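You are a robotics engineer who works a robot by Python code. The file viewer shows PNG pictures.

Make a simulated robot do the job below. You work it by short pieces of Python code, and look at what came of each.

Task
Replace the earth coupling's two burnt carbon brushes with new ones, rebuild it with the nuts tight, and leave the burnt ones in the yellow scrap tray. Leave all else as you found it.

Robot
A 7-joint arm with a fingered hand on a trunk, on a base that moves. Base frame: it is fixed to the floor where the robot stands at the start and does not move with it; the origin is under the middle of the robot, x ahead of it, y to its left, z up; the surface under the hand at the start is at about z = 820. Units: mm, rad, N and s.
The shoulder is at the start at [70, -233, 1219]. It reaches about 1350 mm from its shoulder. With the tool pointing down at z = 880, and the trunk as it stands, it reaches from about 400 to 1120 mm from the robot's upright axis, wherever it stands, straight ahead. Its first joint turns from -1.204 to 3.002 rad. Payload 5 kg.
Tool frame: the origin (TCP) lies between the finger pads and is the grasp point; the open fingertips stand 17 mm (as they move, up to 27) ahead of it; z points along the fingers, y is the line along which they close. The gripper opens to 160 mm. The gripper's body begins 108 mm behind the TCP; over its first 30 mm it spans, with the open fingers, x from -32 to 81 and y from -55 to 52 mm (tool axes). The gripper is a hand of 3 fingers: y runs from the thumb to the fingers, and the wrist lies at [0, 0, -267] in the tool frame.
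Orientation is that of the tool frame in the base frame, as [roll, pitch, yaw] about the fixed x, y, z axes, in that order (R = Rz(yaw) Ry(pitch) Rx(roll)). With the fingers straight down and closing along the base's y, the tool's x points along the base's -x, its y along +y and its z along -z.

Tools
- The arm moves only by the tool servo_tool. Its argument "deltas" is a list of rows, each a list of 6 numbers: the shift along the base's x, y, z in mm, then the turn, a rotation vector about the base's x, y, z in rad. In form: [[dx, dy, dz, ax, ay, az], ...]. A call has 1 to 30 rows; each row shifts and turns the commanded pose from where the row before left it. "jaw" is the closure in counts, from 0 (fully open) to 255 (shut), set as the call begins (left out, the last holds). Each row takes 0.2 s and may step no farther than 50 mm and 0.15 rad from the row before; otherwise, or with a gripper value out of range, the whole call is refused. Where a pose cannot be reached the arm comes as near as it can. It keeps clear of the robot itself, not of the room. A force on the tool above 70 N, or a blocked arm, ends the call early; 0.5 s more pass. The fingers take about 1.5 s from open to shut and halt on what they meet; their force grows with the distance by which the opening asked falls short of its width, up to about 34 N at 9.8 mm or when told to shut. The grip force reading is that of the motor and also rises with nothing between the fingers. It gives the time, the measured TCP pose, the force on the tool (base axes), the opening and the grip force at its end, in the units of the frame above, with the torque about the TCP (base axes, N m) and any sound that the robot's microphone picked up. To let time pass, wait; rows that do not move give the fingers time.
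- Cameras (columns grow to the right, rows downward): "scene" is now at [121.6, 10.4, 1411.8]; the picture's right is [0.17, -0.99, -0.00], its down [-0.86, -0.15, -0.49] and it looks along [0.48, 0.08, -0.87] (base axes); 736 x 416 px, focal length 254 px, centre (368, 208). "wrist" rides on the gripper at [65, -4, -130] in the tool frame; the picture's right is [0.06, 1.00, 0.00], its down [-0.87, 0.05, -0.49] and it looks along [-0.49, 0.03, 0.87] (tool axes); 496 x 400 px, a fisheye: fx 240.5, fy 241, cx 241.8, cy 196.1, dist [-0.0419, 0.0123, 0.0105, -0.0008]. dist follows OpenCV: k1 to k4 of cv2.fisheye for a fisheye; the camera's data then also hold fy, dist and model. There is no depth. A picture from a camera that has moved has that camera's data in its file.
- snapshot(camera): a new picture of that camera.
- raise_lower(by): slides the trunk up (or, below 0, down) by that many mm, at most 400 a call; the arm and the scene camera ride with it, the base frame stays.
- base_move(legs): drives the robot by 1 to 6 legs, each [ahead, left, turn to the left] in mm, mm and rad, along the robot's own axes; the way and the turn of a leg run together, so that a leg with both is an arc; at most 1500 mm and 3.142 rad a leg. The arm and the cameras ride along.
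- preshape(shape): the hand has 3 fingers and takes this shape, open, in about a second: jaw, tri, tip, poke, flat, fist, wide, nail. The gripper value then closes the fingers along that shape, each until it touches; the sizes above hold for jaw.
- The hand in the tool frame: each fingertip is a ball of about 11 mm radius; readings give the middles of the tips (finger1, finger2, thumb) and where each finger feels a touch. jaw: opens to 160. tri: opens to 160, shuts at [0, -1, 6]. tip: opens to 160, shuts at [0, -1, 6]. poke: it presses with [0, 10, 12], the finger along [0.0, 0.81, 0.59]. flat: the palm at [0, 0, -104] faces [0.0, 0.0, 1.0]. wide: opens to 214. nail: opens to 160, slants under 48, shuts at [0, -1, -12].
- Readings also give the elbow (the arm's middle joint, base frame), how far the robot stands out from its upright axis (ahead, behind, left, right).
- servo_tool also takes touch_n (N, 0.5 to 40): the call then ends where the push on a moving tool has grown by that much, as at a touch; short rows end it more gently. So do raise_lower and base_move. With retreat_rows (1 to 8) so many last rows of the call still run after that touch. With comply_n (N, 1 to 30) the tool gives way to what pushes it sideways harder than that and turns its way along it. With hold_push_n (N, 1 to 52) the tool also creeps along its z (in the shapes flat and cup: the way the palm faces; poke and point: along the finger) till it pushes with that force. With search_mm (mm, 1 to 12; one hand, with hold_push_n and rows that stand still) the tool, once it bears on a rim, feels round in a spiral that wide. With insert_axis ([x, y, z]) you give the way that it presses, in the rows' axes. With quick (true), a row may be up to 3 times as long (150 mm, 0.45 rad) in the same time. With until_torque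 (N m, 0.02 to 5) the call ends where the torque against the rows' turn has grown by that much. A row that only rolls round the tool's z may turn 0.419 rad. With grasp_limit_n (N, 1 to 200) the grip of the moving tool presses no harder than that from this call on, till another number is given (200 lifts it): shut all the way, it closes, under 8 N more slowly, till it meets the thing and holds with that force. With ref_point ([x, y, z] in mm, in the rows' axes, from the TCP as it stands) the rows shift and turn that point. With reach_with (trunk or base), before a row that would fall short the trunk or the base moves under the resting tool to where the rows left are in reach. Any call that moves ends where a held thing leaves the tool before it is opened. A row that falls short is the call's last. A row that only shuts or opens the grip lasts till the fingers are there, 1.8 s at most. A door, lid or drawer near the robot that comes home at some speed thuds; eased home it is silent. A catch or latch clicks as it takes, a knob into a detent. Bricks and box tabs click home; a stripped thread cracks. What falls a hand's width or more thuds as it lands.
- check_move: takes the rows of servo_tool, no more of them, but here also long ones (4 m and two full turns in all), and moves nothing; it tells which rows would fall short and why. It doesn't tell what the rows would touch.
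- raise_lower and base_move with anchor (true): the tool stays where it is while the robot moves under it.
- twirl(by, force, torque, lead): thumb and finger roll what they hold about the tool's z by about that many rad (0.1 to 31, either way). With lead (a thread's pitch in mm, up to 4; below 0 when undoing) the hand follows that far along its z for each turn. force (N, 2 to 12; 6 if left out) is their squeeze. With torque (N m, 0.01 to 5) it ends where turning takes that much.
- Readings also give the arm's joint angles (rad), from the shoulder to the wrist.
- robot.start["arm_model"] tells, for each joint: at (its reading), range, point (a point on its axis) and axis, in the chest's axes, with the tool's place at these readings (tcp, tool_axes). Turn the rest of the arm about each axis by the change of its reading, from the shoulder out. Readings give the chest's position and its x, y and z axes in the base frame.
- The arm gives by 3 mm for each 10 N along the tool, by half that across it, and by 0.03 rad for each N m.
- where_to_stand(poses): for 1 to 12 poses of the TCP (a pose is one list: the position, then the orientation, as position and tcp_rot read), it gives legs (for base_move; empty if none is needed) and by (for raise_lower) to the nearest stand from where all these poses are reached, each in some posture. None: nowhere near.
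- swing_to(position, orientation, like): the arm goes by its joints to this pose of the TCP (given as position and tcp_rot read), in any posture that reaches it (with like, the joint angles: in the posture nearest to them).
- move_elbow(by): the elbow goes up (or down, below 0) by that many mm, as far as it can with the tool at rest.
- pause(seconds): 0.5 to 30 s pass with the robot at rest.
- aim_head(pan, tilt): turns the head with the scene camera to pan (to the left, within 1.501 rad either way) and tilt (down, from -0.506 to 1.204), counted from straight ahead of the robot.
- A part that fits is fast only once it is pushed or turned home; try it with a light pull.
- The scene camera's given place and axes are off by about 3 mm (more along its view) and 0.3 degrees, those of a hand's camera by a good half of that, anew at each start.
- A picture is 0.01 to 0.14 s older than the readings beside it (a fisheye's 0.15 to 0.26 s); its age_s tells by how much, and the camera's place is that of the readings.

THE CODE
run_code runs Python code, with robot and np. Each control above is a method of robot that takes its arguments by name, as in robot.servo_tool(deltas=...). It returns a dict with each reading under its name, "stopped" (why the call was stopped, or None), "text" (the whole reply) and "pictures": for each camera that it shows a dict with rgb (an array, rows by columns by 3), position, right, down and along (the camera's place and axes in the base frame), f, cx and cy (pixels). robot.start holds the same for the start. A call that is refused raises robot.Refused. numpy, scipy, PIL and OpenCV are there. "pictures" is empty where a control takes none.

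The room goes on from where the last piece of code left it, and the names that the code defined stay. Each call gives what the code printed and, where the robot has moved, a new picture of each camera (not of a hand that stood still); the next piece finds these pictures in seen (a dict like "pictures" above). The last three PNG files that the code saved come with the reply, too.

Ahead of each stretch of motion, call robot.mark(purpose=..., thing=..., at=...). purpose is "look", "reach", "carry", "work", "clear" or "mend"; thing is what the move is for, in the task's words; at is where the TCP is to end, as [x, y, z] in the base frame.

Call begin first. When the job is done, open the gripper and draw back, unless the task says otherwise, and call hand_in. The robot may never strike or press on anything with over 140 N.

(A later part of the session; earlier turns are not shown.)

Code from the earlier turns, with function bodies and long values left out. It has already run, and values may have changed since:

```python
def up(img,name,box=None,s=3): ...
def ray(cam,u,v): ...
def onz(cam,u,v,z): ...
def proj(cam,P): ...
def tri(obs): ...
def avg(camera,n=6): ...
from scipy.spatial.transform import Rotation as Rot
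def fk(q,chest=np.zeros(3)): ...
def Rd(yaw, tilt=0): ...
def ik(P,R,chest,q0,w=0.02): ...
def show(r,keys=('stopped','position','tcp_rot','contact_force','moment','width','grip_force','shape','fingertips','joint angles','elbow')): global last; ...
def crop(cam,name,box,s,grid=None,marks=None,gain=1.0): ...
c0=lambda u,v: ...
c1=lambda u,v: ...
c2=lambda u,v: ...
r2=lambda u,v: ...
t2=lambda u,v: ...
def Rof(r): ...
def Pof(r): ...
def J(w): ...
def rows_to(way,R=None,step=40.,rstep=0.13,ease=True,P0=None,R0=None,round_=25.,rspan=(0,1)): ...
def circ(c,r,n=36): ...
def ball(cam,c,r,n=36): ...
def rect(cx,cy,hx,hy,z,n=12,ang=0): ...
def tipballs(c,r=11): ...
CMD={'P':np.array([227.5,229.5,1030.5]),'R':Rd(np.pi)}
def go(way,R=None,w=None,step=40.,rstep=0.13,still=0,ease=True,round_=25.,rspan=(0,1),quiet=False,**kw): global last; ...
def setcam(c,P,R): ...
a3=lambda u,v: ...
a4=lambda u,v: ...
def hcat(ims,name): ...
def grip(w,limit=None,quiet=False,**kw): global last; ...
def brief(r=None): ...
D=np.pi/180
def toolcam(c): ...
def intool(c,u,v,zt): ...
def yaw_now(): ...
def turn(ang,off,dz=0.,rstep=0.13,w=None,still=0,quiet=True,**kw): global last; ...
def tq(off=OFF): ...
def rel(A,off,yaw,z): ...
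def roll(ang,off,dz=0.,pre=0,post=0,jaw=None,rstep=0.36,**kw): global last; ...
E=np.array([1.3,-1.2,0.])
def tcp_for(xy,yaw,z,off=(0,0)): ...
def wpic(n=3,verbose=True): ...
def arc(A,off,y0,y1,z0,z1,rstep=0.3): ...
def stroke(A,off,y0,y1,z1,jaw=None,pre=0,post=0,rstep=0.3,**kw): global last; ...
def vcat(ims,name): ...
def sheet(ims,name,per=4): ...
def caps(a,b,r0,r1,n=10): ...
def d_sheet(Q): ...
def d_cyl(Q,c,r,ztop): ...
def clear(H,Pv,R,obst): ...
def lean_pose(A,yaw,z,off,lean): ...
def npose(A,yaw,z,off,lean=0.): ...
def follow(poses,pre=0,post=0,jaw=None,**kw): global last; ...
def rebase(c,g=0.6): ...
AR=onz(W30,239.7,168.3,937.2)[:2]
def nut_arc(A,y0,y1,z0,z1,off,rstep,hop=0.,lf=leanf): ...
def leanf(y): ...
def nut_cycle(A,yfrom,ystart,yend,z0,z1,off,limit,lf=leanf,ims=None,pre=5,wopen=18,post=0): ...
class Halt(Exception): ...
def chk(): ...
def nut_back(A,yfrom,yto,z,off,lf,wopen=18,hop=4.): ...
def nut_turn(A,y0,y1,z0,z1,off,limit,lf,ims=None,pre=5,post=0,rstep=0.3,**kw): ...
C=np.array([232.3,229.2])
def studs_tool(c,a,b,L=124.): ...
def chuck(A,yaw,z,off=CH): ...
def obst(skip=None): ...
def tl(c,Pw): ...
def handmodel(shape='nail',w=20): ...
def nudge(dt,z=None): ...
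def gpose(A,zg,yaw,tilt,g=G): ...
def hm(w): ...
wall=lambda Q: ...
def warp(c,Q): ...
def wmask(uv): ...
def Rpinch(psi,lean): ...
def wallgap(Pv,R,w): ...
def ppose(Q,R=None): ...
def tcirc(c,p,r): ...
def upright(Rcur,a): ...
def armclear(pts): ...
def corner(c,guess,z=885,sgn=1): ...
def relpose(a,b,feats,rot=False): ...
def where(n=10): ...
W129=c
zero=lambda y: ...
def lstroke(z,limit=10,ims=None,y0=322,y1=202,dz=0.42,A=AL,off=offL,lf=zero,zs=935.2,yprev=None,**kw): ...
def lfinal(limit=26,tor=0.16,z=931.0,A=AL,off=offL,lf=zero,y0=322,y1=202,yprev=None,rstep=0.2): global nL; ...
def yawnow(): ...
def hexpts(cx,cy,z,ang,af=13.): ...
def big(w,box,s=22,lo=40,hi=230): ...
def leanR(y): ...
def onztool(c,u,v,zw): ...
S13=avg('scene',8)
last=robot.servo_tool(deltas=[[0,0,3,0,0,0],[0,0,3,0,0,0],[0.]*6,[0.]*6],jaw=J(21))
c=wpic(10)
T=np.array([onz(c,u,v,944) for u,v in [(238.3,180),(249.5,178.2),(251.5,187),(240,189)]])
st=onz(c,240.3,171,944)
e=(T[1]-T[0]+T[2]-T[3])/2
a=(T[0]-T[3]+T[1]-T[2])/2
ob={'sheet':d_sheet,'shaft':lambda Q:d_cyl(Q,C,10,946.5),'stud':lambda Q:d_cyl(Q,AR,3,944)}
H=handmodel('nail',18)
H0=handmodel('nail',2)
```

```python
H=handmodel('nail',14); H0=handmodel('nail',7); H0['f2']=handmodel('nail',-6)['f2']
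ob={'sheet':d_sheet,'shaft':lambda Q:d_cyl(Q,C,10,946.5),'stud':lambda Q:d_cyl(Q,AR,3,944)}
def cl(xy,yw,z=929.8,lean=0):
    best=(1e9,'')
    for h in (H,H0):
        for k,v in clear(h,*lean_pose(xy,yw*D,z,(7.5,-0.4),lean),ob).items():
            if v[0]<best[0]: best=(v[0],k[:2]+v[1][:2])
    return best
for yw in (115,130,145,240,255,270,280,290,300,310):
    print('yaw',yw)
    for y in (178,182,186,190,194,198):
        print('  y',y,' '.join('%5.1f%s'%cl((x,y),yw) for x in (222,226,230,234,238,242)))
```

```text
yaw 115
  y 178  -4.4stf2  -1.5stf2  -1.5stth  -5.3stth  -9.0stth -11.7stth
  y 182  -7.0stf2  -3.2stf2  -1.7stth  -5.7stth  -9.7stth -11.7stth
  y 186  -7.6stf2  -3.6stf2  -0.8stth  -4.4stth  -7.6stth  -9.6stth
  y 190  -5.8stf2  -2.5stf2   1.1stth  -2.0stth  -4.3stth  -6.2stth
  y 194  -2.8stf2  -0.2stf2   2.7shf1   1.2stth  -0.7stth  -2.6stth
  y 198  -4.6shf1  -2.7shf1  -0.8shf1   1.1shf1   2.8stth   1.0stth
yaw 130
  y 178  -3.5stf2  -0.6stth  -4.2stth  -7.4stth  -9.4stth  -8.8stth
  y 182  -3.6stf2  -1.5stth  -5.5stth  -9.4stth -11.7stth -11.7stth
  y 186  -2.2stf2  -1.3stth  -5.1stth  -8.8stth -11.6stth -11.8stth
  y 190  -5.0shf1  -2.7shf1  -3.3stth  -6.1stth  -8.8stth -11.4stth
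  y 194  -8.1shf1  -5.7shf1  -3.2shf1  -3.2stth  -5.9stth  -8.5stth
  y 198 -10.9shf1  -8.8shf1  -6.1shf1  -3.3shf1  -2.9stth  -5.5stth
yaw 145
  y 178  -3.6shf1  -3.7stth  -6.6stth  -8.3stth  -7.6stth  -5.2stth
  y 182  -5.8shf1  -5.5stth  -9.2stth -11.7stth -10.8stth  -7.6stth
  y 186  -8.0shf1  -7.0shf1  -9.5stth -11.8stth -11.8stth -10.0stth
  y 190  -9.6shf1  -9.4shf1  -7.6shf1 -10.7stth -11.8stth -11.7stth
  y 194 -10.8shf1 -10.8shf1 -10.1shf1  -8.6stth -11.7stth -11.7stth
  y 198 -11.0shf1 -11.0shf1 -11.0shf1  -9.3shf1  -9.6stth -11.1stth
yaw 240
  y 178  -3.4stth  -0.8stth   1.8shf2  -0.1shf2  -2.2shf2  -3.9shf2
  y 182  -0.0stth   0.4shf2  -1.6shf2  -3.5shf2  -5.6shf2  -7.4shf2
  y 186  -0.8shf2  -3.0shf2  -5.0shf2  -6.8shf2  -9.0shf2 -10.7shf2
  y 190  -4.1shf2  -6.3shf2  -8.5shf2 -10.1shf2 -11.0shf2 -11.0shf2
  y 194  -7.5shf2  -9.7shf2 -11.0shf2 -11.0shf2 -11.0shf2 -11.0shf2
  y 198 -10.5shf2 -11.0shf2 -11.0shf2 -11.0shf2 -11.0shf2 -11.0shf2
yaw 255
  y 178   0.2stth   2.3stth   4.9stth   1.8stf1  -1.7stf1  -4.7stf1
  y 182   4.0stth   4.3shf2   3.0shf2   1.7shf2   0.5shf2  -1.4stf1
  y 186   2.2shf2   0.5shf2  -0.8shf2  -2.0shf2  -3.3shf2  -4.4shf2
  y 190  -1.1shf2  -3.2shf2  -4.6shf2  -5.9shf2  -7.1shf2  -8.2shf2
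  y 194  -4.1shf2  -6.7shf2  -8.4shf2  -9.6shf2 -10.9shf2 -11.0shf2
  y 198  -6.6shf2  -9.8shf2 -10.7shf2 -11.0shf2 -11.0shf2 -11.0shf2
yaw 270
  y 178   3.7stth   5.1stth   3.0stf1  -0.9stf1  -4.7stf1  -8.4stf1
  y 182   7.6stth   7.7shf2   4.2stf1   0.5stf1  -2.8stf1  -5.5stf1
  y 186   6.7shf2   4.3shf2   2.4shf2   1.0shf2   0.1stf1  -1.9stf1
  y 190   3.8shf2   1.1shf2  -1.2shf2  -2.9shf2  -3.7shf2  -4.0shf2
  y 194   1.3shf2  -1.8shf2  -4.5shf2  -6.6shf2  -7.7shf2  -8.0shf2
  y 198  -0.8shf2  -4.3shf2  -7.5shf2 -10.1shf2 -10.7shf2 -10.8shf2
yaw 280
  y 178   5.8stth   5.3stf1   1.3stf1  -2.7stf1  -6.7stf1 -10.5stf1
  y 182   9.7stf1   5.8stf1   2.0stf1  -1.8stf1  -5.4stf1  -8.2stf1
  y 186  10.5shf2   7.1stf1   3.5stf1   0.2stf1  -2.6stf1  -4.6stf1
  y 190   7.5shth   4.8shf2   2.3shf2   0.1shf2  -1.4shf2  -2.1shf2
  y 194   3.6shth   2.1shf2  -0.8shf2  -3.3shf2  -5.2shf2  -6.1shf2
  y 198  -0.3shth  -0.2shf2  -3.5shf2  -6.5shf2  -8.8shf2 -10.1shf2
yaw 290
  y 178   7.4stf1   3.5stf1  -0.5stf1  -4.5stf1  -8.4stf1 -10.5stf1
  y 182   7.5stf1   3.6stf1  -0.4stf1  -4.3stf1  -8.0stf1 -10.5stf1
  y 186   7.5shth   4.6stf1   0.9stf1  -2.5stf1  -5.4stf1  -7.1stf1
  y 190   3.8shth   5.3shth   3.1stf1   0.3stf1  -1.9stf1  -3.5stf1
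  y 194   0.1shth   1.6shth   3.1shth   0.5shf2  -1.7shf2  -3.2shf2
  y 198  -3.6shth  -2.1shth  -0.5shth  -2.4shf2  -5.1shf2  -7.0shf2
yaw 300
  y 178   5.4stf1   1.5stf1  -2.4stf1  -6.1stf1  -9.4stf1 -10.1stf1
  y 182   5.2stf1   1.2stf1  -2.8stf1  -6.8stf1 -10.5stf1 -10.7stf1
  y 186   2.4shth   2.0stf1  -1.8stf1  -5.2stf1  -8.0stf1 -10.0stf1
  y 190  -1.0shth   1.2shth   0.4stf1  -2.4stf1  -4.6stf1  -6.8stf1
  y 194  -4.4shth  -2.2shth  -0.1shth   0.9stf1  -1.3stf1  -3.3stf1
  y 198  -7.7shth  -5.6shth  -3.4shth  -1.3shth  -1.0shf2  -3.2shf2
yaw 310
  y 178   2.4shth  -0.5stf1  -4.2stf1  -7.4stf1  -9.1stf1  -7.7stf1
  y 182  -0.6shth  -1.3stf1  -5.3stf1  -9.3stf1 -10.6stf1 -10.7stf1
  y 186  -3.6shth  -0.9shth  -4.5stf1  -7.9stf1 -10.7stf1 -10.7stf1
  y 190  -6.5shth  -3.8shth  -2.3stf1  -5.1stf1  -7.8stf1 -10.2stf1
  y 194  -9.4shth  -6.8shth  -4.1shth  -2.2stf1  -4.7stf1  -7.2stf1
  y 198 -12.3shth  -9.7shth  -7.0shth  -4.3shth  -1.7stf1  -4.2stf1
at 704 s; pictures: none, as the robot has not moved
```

```python
NS=np.array([224.1,170.7])
for w_ in (19.5,9):
    H=handmodel('nail',w_)
    for yw in (314,317,320):
        for ln in (0,3): print(w_,yw,ln,clear(H,*lean_pose(NS,yw*D,934,(7.5,-0.4),ln*D),ob))
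# set-down pose, leaning toward the camera side
for yw in (300,317,330):
    Pb,Rb=npose((352,250),yw*D,825,(7.5,-0.4),-33*D)
    Pv,_=lean_pose((352,250),yw*D,825,(7.5,-0.4),-33*D)
    H=handmodel('nail',20); low={n:round(float(((Pv+a[:,:3]@Rb.T)[:,2]-a[:,3]).min()-820.7),1) for n,a in H.items()}
    r=robot.check_move(deltas=[[float(x) for x in np.r_[[60,30,30],0,0,0]],[float(x) for x in np.r_[Pb-CMD['P']-[60,30,30],Rot.from_matrix(Rb@CMD['R'].T).as_rotvec()]]])
    print(yw,Pb.round(1),low,clear(H,Pv,Rb,{'sheet':d_sheet}),r['text'][:300])
crop(S13,'a.png',(360,80,520,220),6,10,marks=[[352,250,821],[329.5,454.5,836]])
```

```text
19.5 314 0 {'sheet': (16.8, 'f1'), 'shaft': (6.9, 'thumb'), 'stud': (8.9, 'thumb')}
19.5 314 3 {'sheet': (19.0, 'f1'), 'shaft': (6.2, 'thumb'), 'stud': (9.1, 'thumb')}
19.5 317 0 {'sheet': (14.0, 'f1'), 'shaft': (4.5, 'thumb'), 'stud': (9.3, 'thumb')}
19.5 317 3 {'sheet': (16.2, 'f1'), 'shaft': (3.8, 'thumb'), 'stud': (9.5, 'thumb')}
19.5 320 0 {'sheet': (11.1, 'f1'), 'shaft': (2.2, 'thumb'), 'stud': (9.7, 'thumb')}
19.5 320 3 {'sheet': (13.5, 'f1'), 'shaft': (1.5, 'thumb'), 'stud': (9.9, 'f1')}
9 314 0 {'sheet': (17.4, 'cam'), 'shaft': (7.2, 'thumb'), 'stud': (5.3, 'thumb')}
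9 314 3 {'sheet': (19.9, 'cam'), 'shaft': (6.5, 'thumb'), 'stud': (5.5, 'f1')}
9 317 0 {'sheet': (15.1, 'f1'), 'shaft': (5.2, 'thumb'), 'stud': (5.0, 'f1')}
9 317 3 {'sheet': (17.5, 'f1'), 'shaft': (4.5, 'thumb'), 'stud': (5.1, 'f1')}
9 320 0 {'sheet': (12.2, 'f1'), 'shaft': (3.3, 'thumb'), 'stud': (4.6, 'f1')}
9 320 3 {'sheet': (14.8, 'f1'), 'shaft': (2.6, 'thumb'), 'stud': (4.7, 'f1')}
300 [348.5 257.7 829.3] {'thumb': 8.9, 'f1': 0.7, 'f2': 17.1, 'cam': 75.0, 'palm': 88.5} {'sheet': (119.6, 'palm')} every row is in reach
fingertips at the last pose, as now bent (base frame): [[341.0, 232.0, 831.0], [327.0, 253.0, 847.0], [371.0, 263.0, 840.0]]
317 [346.4 256.4 829.3] {'thumb': 8.9, 'f1': 0.7, 'f2': 17.1, 'cam': 75.0, 'palm': 88.5} {'sheet': (154.5, 'palm')} every row is in reach
fingertips at the last pose, as now bent (base frame): [[347.0, 229.0, 831.0], [328.0, 246.0, 847.0], [367.0, 268.0, 840.0]]
330 [345.1 254.9 829.3] {'thumb': 8.9, 'f1': 0.7, 'f2': 17.1, 'cam': 75.0, 'palm': 88.5} {'sheet': (164.6, 'f2')} every row is in reach
fingertips at the last pose, as now bent (base frame): [[352.0, 229.0, 831.0], [329.0, 240.0, 847.0], [362.0, 271.0, 840.0]]
at 704 s; pictures: scene, wrist, a.png
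```

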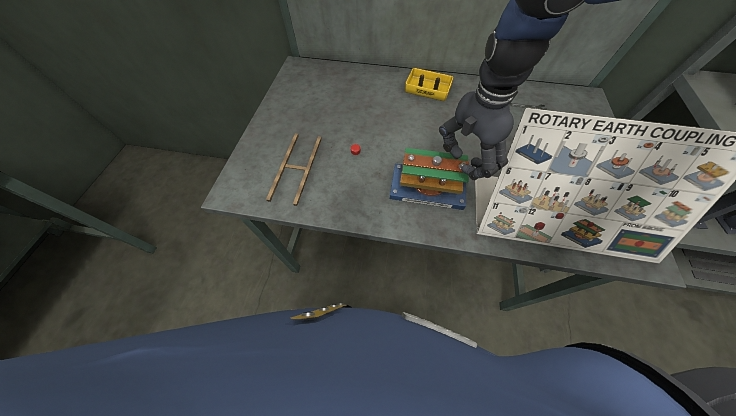

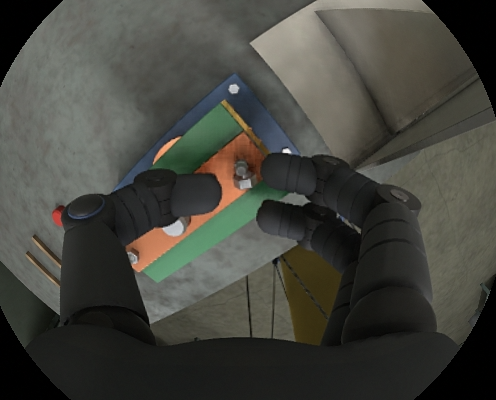

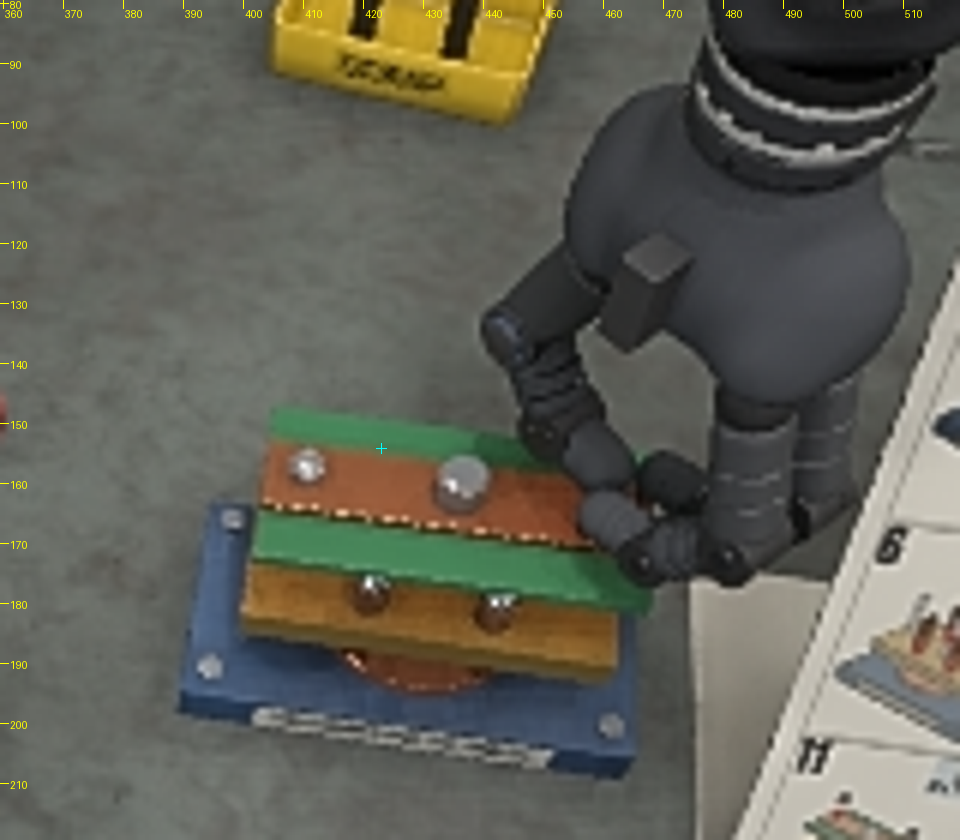

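```python
Pp,Rp=npose(NS,317*D,934.2,(7.5,-0.4),0.)
robot.mark(purpose='mend',thing='right nut',at=[float(x) for x in Pp])
go([np.r_[Pp[:2],946.5],Pp],R=Rp,step=4,round_=3,rspan=(0,0.5),touch_n=3,quiet=True); brief(); chk()
c=wpic(8); W152=c
crop(c,'a.png',(205,135,285,215),11,10,marks=[[*AR,944],[*NS,944]],gain=1.3)
```

```text
t 706.0 P [219.5, 176.0, 933.5] rot [3.141, 0.0, -0.751] F [0.1, 0.0, 0.4] M [0.04, 0.05, 0.02] w 19.7 g 0.0 []
TCP meas [219.4 175.3 933.9] cmd [220.1 175.5 934.2]
at 706 s; pictures: scene, wrist, a.png
```

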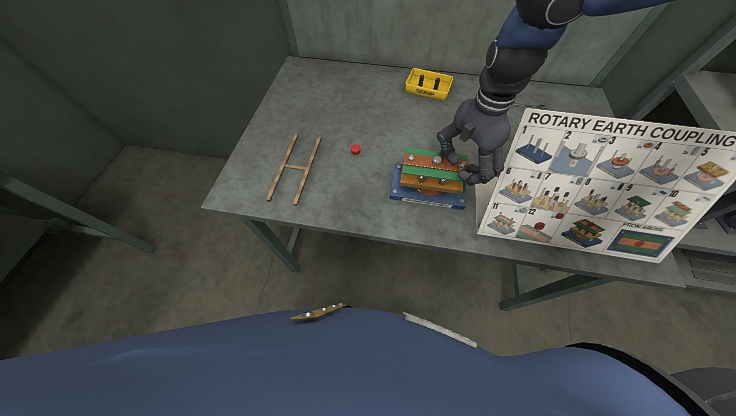

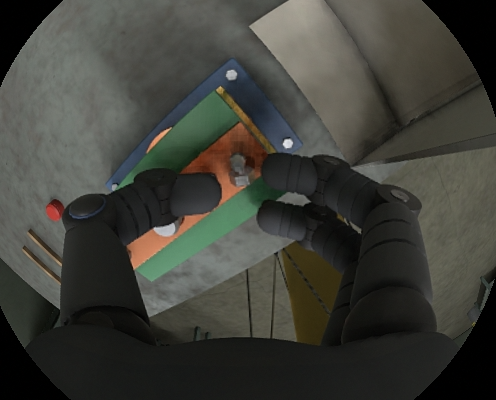

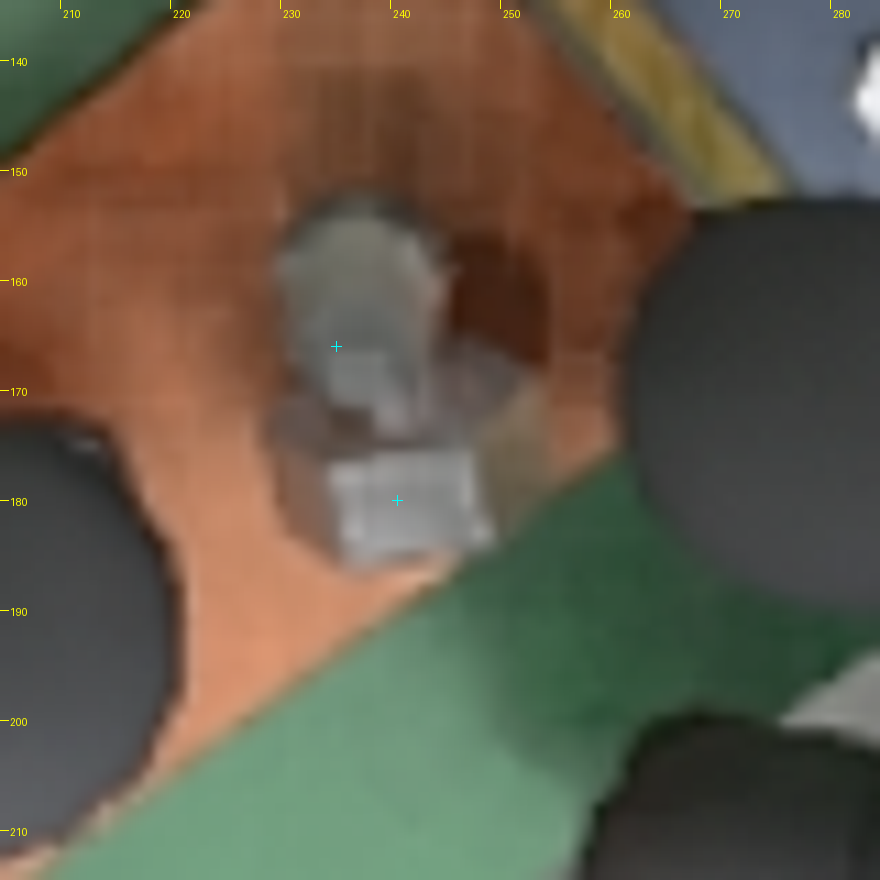

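```python
print(intool(c,241.3,180.3,933.9-944))
last=robot.servo_tool(deltas=[[0.]*6]*8,jaw=255,grasp_limit_n=5); brief(); chk(); print(last['fingertips'])
c=wpic(6); W153=c
hcat([crop(W152,None,(215,150,270,205),14,10,gain=1.5),crop(c,None,(215,150,270,205),14,10,gain=1.5)],'a.png')
```

```text
[  7.642  -0.68  -10.1  ]
t 708.3 P [219.3, 175.8, 933.3] rot [3.141, 0.0, -0.751] F [-0.3, 0.0, 0.1] M [-0.02, 0.01, 0.01] w 1.9 g 5.4 ['mean force: [-0.06, 0.03, 0.1]', 'touch: [[10.1, 4.6, -3.8], -, [5.7, -6.0, -2.7]]']
[[15.3, 12.0, -11.5], [-15.1, 7.7, -11.6], [0.6, -13.5, -13.0]]
TCP meas [219.2 175.1 933.7] cmd [220.1 175.5 934.2]
at 708 s; pictures: scene, wrist, a.png
```

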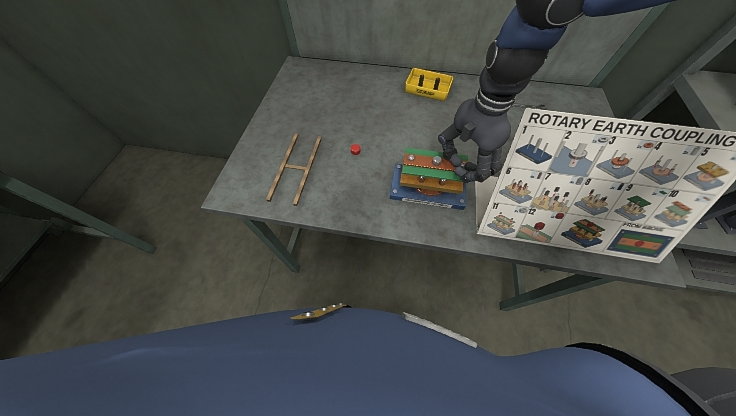

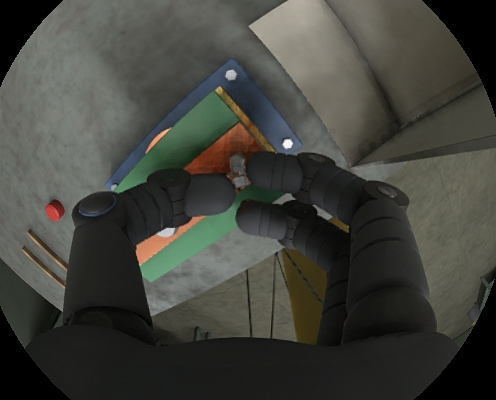

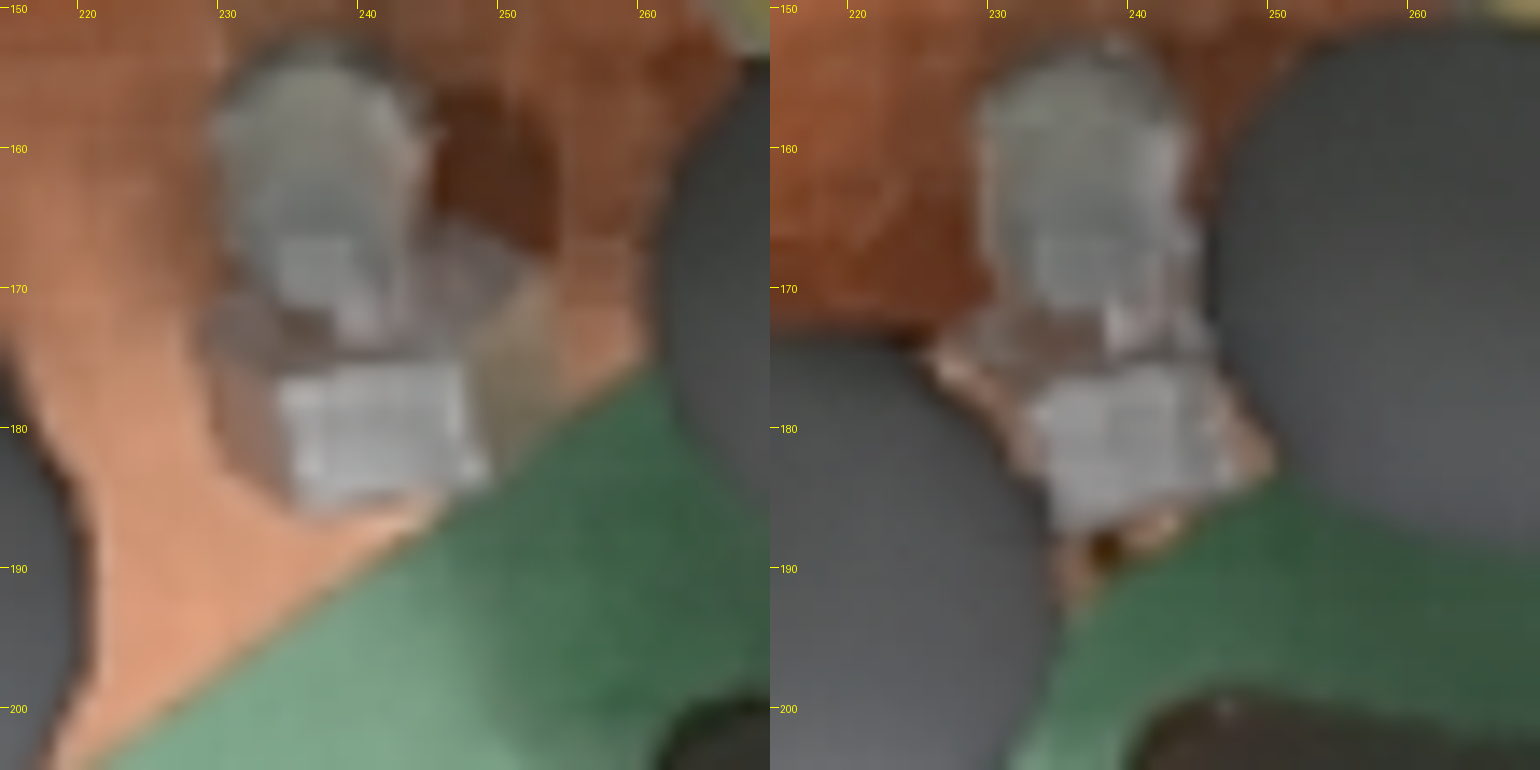

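```python
last=robot.servo_tool(deltas=[[0,0,2,0,0,0],[0,0,3,0,0,0]]); CMD['P'][2]+=5; brief(); chk(); print(last['fingertips'])
c=wpic(3); W154=c
hcat([crop(W153,None,(215,150,270,205),14,10,gain=1.5),crop(c,None,(215,150,270,205),14,10,gain=1.5)],'a.png')
```

```text
t 709.2 P [220.4, 176.5, 938.1] rot [3.14, 0.0, -0.751] F [-0.2, -1.1, 0.0] M [0.01, 0.01, 0.03] w 1.9 g 4.4 ['touch: [[9.7, 5.1, -4.9], -, [6.0, -5.0, -3.7]]']
[[15.3, 12.0, -11.5], [-15.1, 7.7, -11.6], [0.6, -13.5, -13.0]]
TCP meas [220.5 175.1 937.7] cmd [220.1 175.5 939.2]
at 709 s; pictures: scene, wrist, a.png
```

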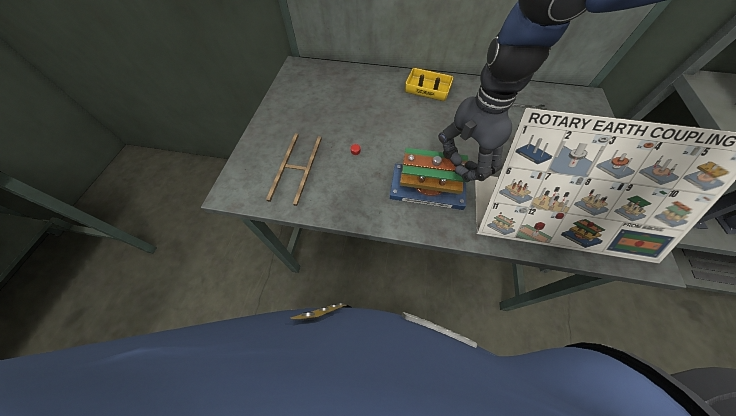

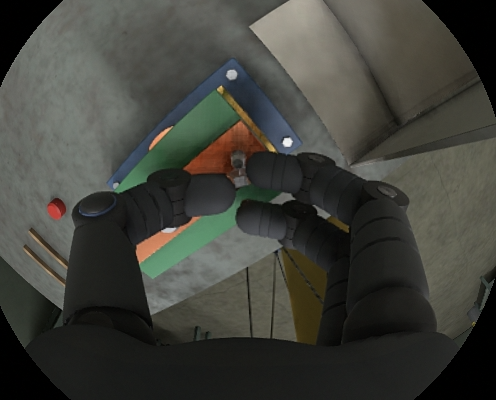

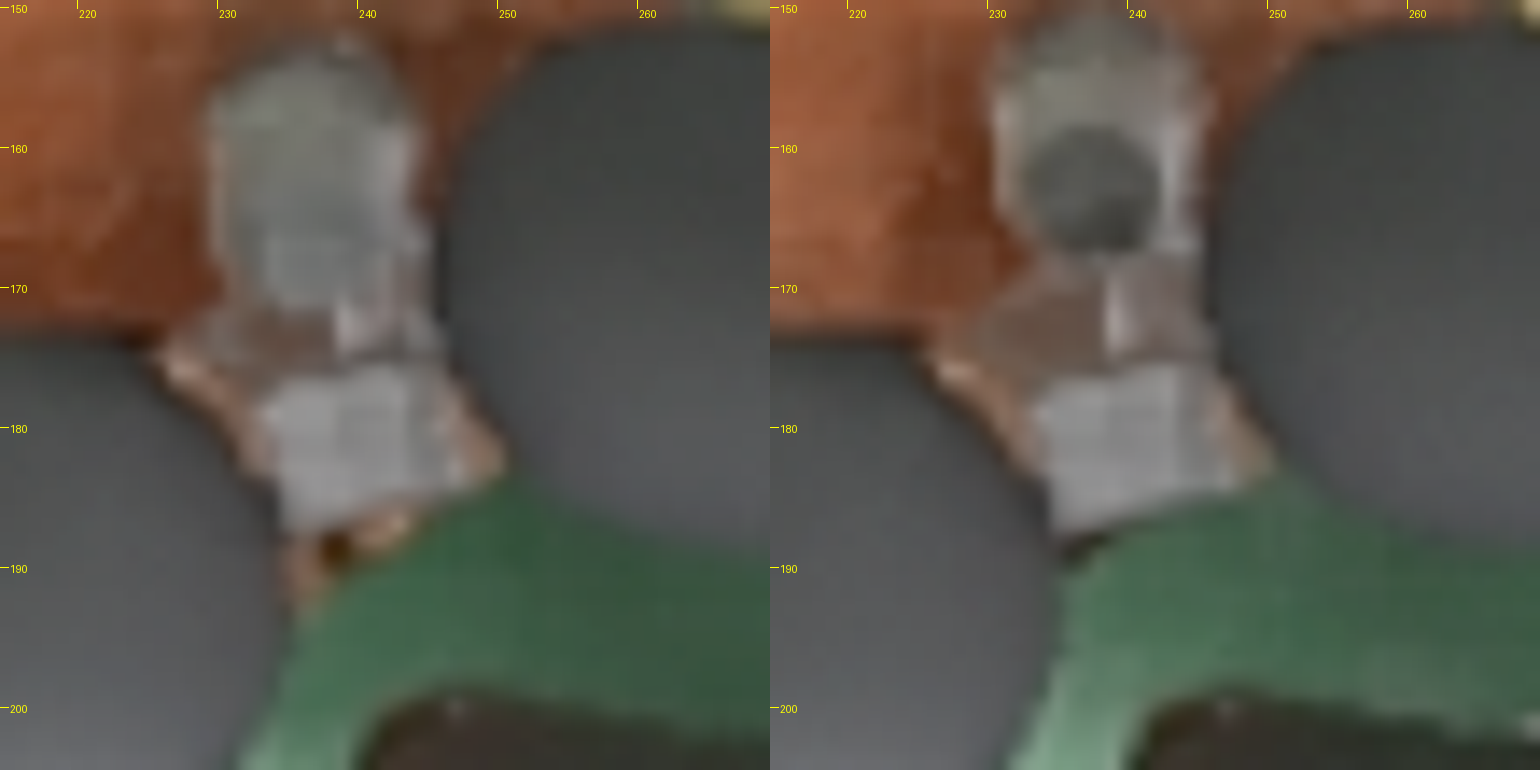

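```python
NB=np.array([378.,255.])
Pb,Rb=npose(NB,317*D,833,(7.5,-0.4),-40*D)
robot.mark(purpose='mend',thing='right nut',at=[float(x) for x in Pb-[0,0,7]])
way=[[221,177,957],[300,218,957],Pb+[0,0,55],Pb]
rows=rows_to(way,Rb,36,0.13,True,P0=CMD['P'],R0=CMD['R'],round_=30,rspan=(0.42,1))
P,R=CMD['P'].copy(),CMD['R'].copy(); H=handmodel('nail',4)
def d_box(Q,lo,hi): return np.linalg.norm(np.maximum(0,np.maximum(np.array(lo)-Q,Q-np.array(hi))),axis=1)
ob2=dict(ob,plate=lambda Q:d_box(Q,(192,151,820),(273,308,926)),base=lambda Q:d_box(Q,(170,130,800),(295,330,840)))
for d in rows:
    P=P+d[:3]; R=Rot.from_rotvec(d[3:]).as_matrix()@R; o=clear(H,P-R@E,R,ob2); print(P.round(0),min(o.items(),key=lambda kv:kv[1][0]))
print(robot.check_move(deltas=rows)['text'][:200])
```

```text
[221. 177. 950.] ('stud', (11.2, 'f1'))
[239. 186. 957.] ('stud', (14.9, 'f1'))
[263. 199. 957.] ('shaft', (19.9, 'f2'))
[288. 212. 956.] ('shaft', (24.6, 'f2'))
[311. 225. 946.] ('plate', (26.7, 'f2'))
[330. 236. 930.] ('plate', (26.1, 'f2'))
[349. 248. 914.] ('plate', (35.1, 'f2'))
[366. 258. 894.] ('plate', (49.1, 'f2'))
[372. 261. 868.] ('plate', (56.1, 'f2'))
[372. 261. 847.] ('base', (51.7, 'f2'))
[372. 261. 838.] ('base', (48.1, 'f2'))
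every row is in reach
fingertips at the last pose, as now bent (base frame): [[378.0, 241.0, 837.0], [364.0, 259.0, 857.0], [388.0, 267.0, 848.0]]
at 709 s; pictures: scene, wrist
```

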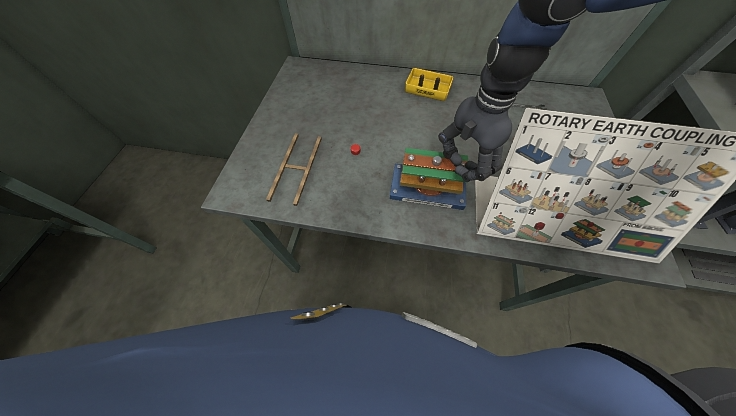

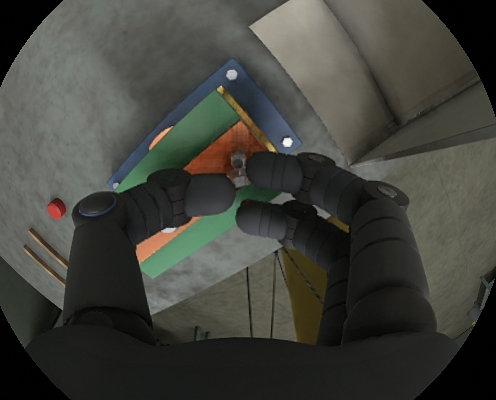

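```python
rows=[[0,0,7,0,0,0]]+rows_to([[221,177,959],[300,218,959],Pb+[0,0,55],Pb],Rb,36,0.13,True,P0=CMD['P']+[0,0,7],R0=CMD['R'],round_=30,rspan=(0.42,1))
last=robot.servo_tool(deltas=rows); brief(); chk(); CMD['P'],CMD['R']=Pb.copy(),Rb.copy()
go([Pb-[0,0,11]],step=2.5,ease=False,touch_n=2.5,quiet=True); brief(); CMD['P'][:2]=Pb[:2]
c=wpic(3); W155=c
hcat([crop(W154,None,(215,150,270,205),14,10,gain=1.5),crop(c,None,(215,150,270,205),14,10,gain=1.5)],'a.png')
```

```text
t 711.9 P [370.9, 262.6, 838.4] rot [-3.14, 0.695, -0.743] F [0.3, -0.3, 0.7] M [0.02, 0.0, -0.03] w 1.8 g 4.7 ['touch: [[11.1, 5.0, -3.8], -, [4.7, -5.9, -4.8]]']
t 713.2 P [373.0, 261.9, 833.5] rot [-3.138, 0.693, -0.744] F [1.4, -0.1, 1.2] M [-0.01, -0.03, -0.02] w 1.9 g 4.6 ['touch: [[12.6, 5.1, -3.0], -, [4.9, -5.9, -4.1]]', "stopped in row 4: the force on the tool changed by as much as was asked; the commanded pose now lies on the row's line, as far along as the tool got"]
TCP meas [372.7 261.2 832.6] cmd [372.3 261.5 833.5]
at 713 s; pictures: scene, wrist, a.png
```

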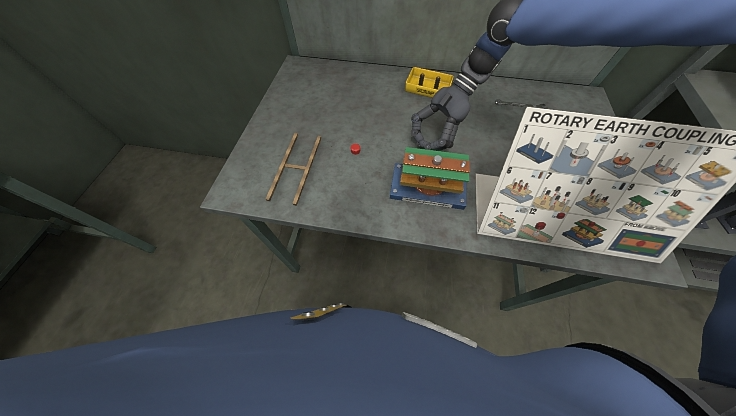

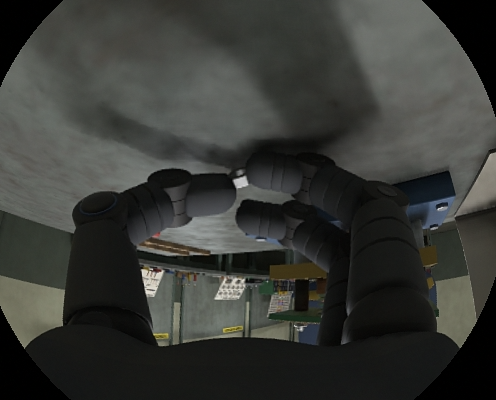

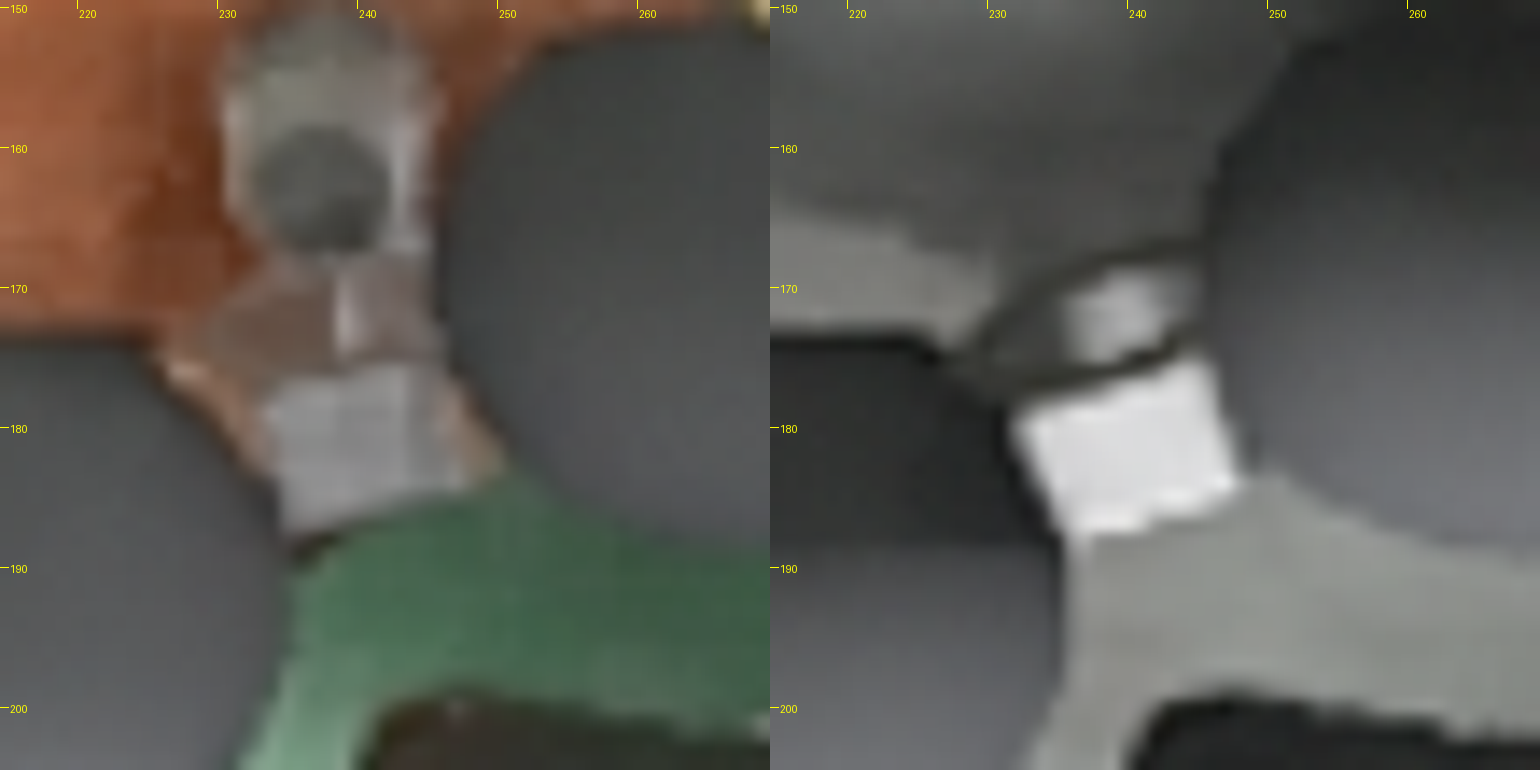

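```python
last=robot.servo_tool(deltas=[[0,0,0.5,0,0,0]]+[[0.]*6]*3,jaw=J(21)); CMD['P'][2]+=0.5; brief(); chk()
c=wpic(3); W156=c
crop(c,'a.png',(205,135,285,215),11,10,gain=1.3)
```

```text
t 715.0 P [372.8, 261.6, 834.0] rot [-3.138, 0.693, -0.744] F [-0.2, -0.4, 0.2] M [-0.01, 0.03, -0.04] w 19.6 g 0.0 ['mean force: [0.29, -0.12, 0.06]']
TCP meas [372.5 260.9 833.1] cmd [372.3 261.5 834. ]
at 715 s; pictures: scene, wrist, a.png
```

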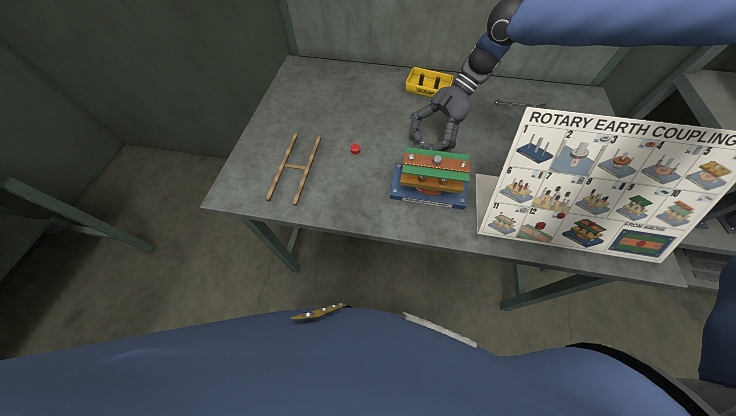

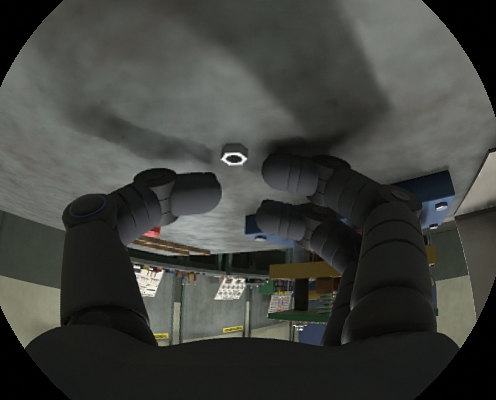

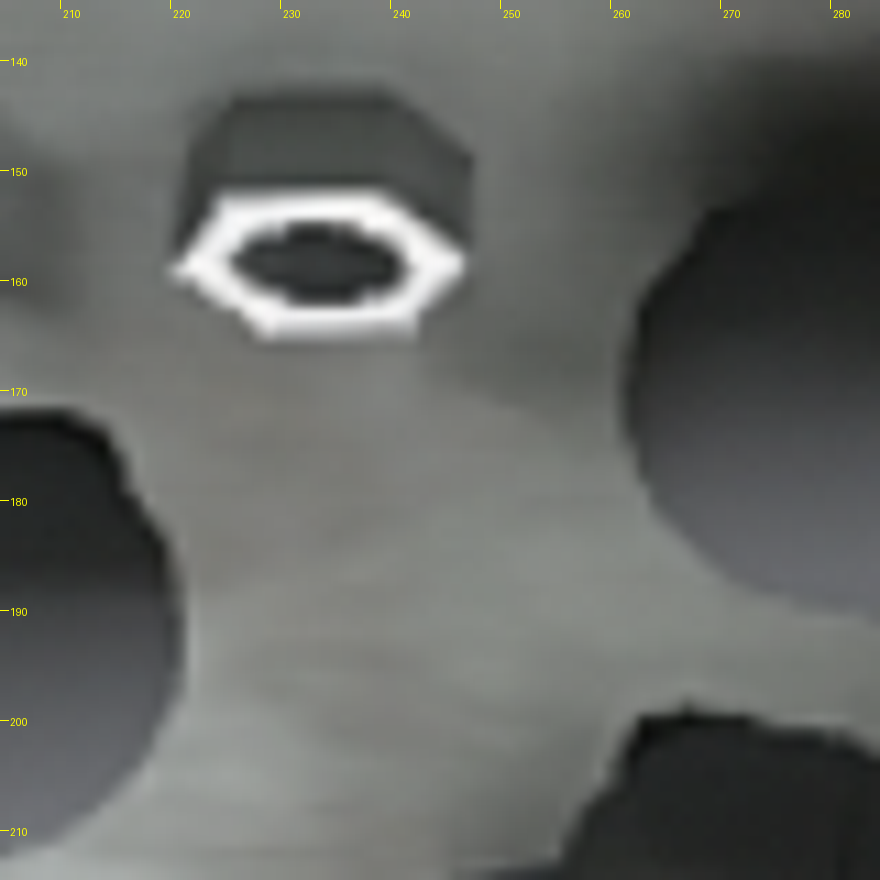

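```python
V=np.array([onz(c,u,v,827.2) for u,v in [(224.3,152),(239,151.5),(247.3,158.3),(242.3,165),(228.3,165.3),(219.8,159)]])
N2=V.mean(0)[:2]; dv=V[:,:2]-N2; a6=np.angle(np.exp(6j*np.arctan2(dv[:,1],dv[:,0])).sum())/6/D
print(N2,a6,np.linalg.norm(dv,axis=1))
yaw=(a6+90+2-290)%60+290; print(yaw)
Pn=tcp_for(N2,yaw*D,832,(7.5,-0.4))
robot.mark(purpose='reach',thing='right nut',at=[float(Pn[0]),float(Pn[1]),819.5])
go([CMD['P']+[3,-2,6],Pn+[0,0,5],Pn],R=Rd(yaw*D),step=8,rstep=0.14,round_=5,quiet=True); brief(); chk()
c=wpic(6); W157=c
crop(c,'a.png',(205,135,285,215),11,10,marks=[[*N2,827.2]],gain=1.3)
```

```text
[388.728 251.991] -3.6998541260579305 [8.195 8.309 7.566 8.403 8.465 7.609]
328.3001458739421
t 716.8 P [384.2, 256.8, 831.0] rot [-3.138, 0.0, -0.55] F [0.4, -0.8, -0.9] M [-0.01, 0.0, 0.03] w 19.6 g 0.0 []
TCP meas [384.4 256.  830.7] cmd [383.9 255.9 832. ]
at 717 s; pictures: scene, wrist, a.png
```

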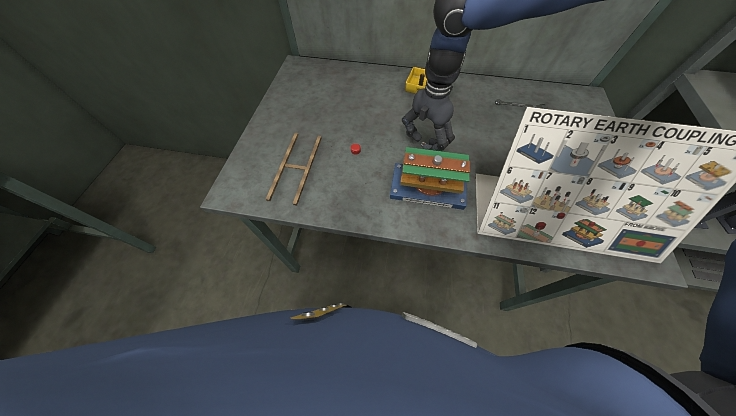

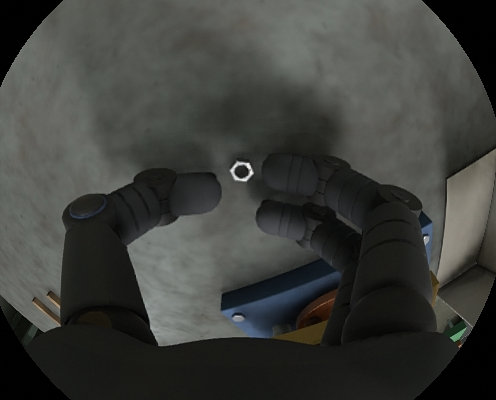

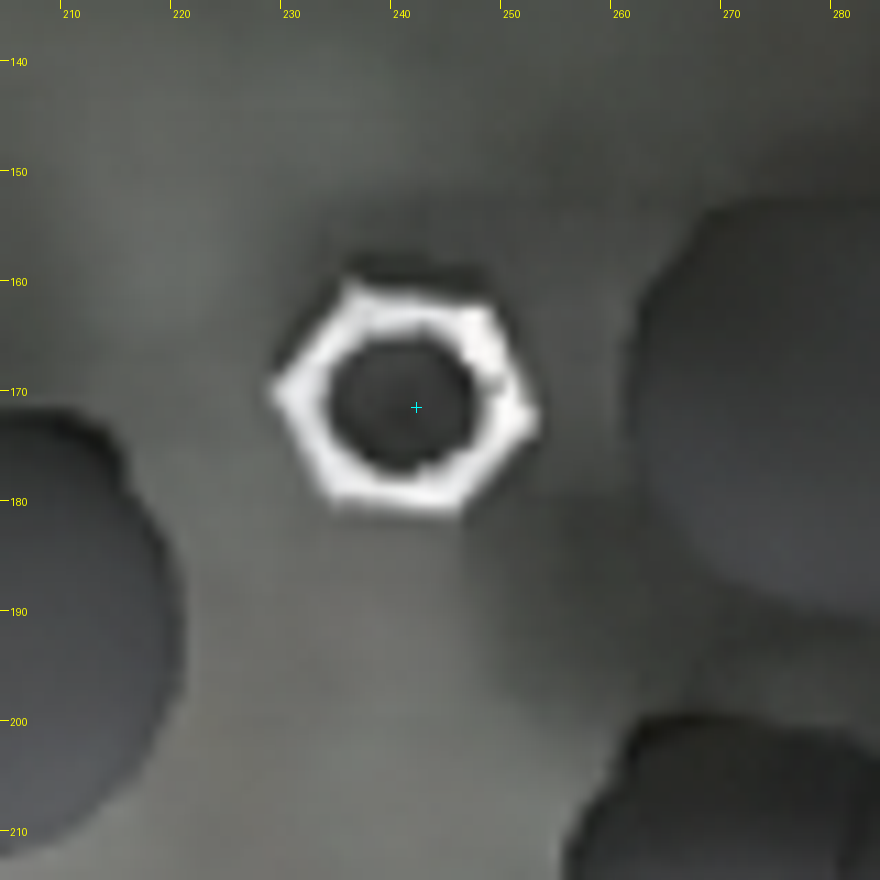

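```python
q=intool(c,241.1,171.1,830.7-827.2); print(q)
Pn=nudge((q[0]-7.5,q[1]-0.0),827.5)
go([Pn,np.r_[Pn[:2],816.5]],R=Rd((yaw-2)*D),rspan=(0,0.4),step=2.5,ease=False,round_=1,touch_n=2.5,quiet=True); brief(); print(last['fingertips'])
c=wpic(4); W158=c; CMD['P'][:2]=Pn[:2]
hcat([crop(W129,None,(215,155,265,205),14,10,gain=1.5),crop(c,None,(215,155,265,205),14,10,gain=1.5)],'a.png')
```

```text
[ 7.279 -0.802  3.5  ]
t 718.9 P [384.9, 256.5, 818.9] rot [3.139, -0.001, -0.584] F [-0.2, -0.5, 1.1] M [-0.03, 0.01, 0.0] w 20.8 g 0.1 ['touch: [-, -, [-0.5, -22.5, -0.4]]', "stopped in row 7: the force on the tool changed by as much as was asked; the commanded pose now lies on the row's line, as far along as the tool got"]
[[14.7, 20.9, -11.7], [-15.1, 21.0, -11.5], [-0.2, -21.7, -12.9]]
TCP meas [384.9 256.6 818.5] cmd [384.9 256.5 818.9]
at 719 s; pictures: scene, wrist, a.png
```

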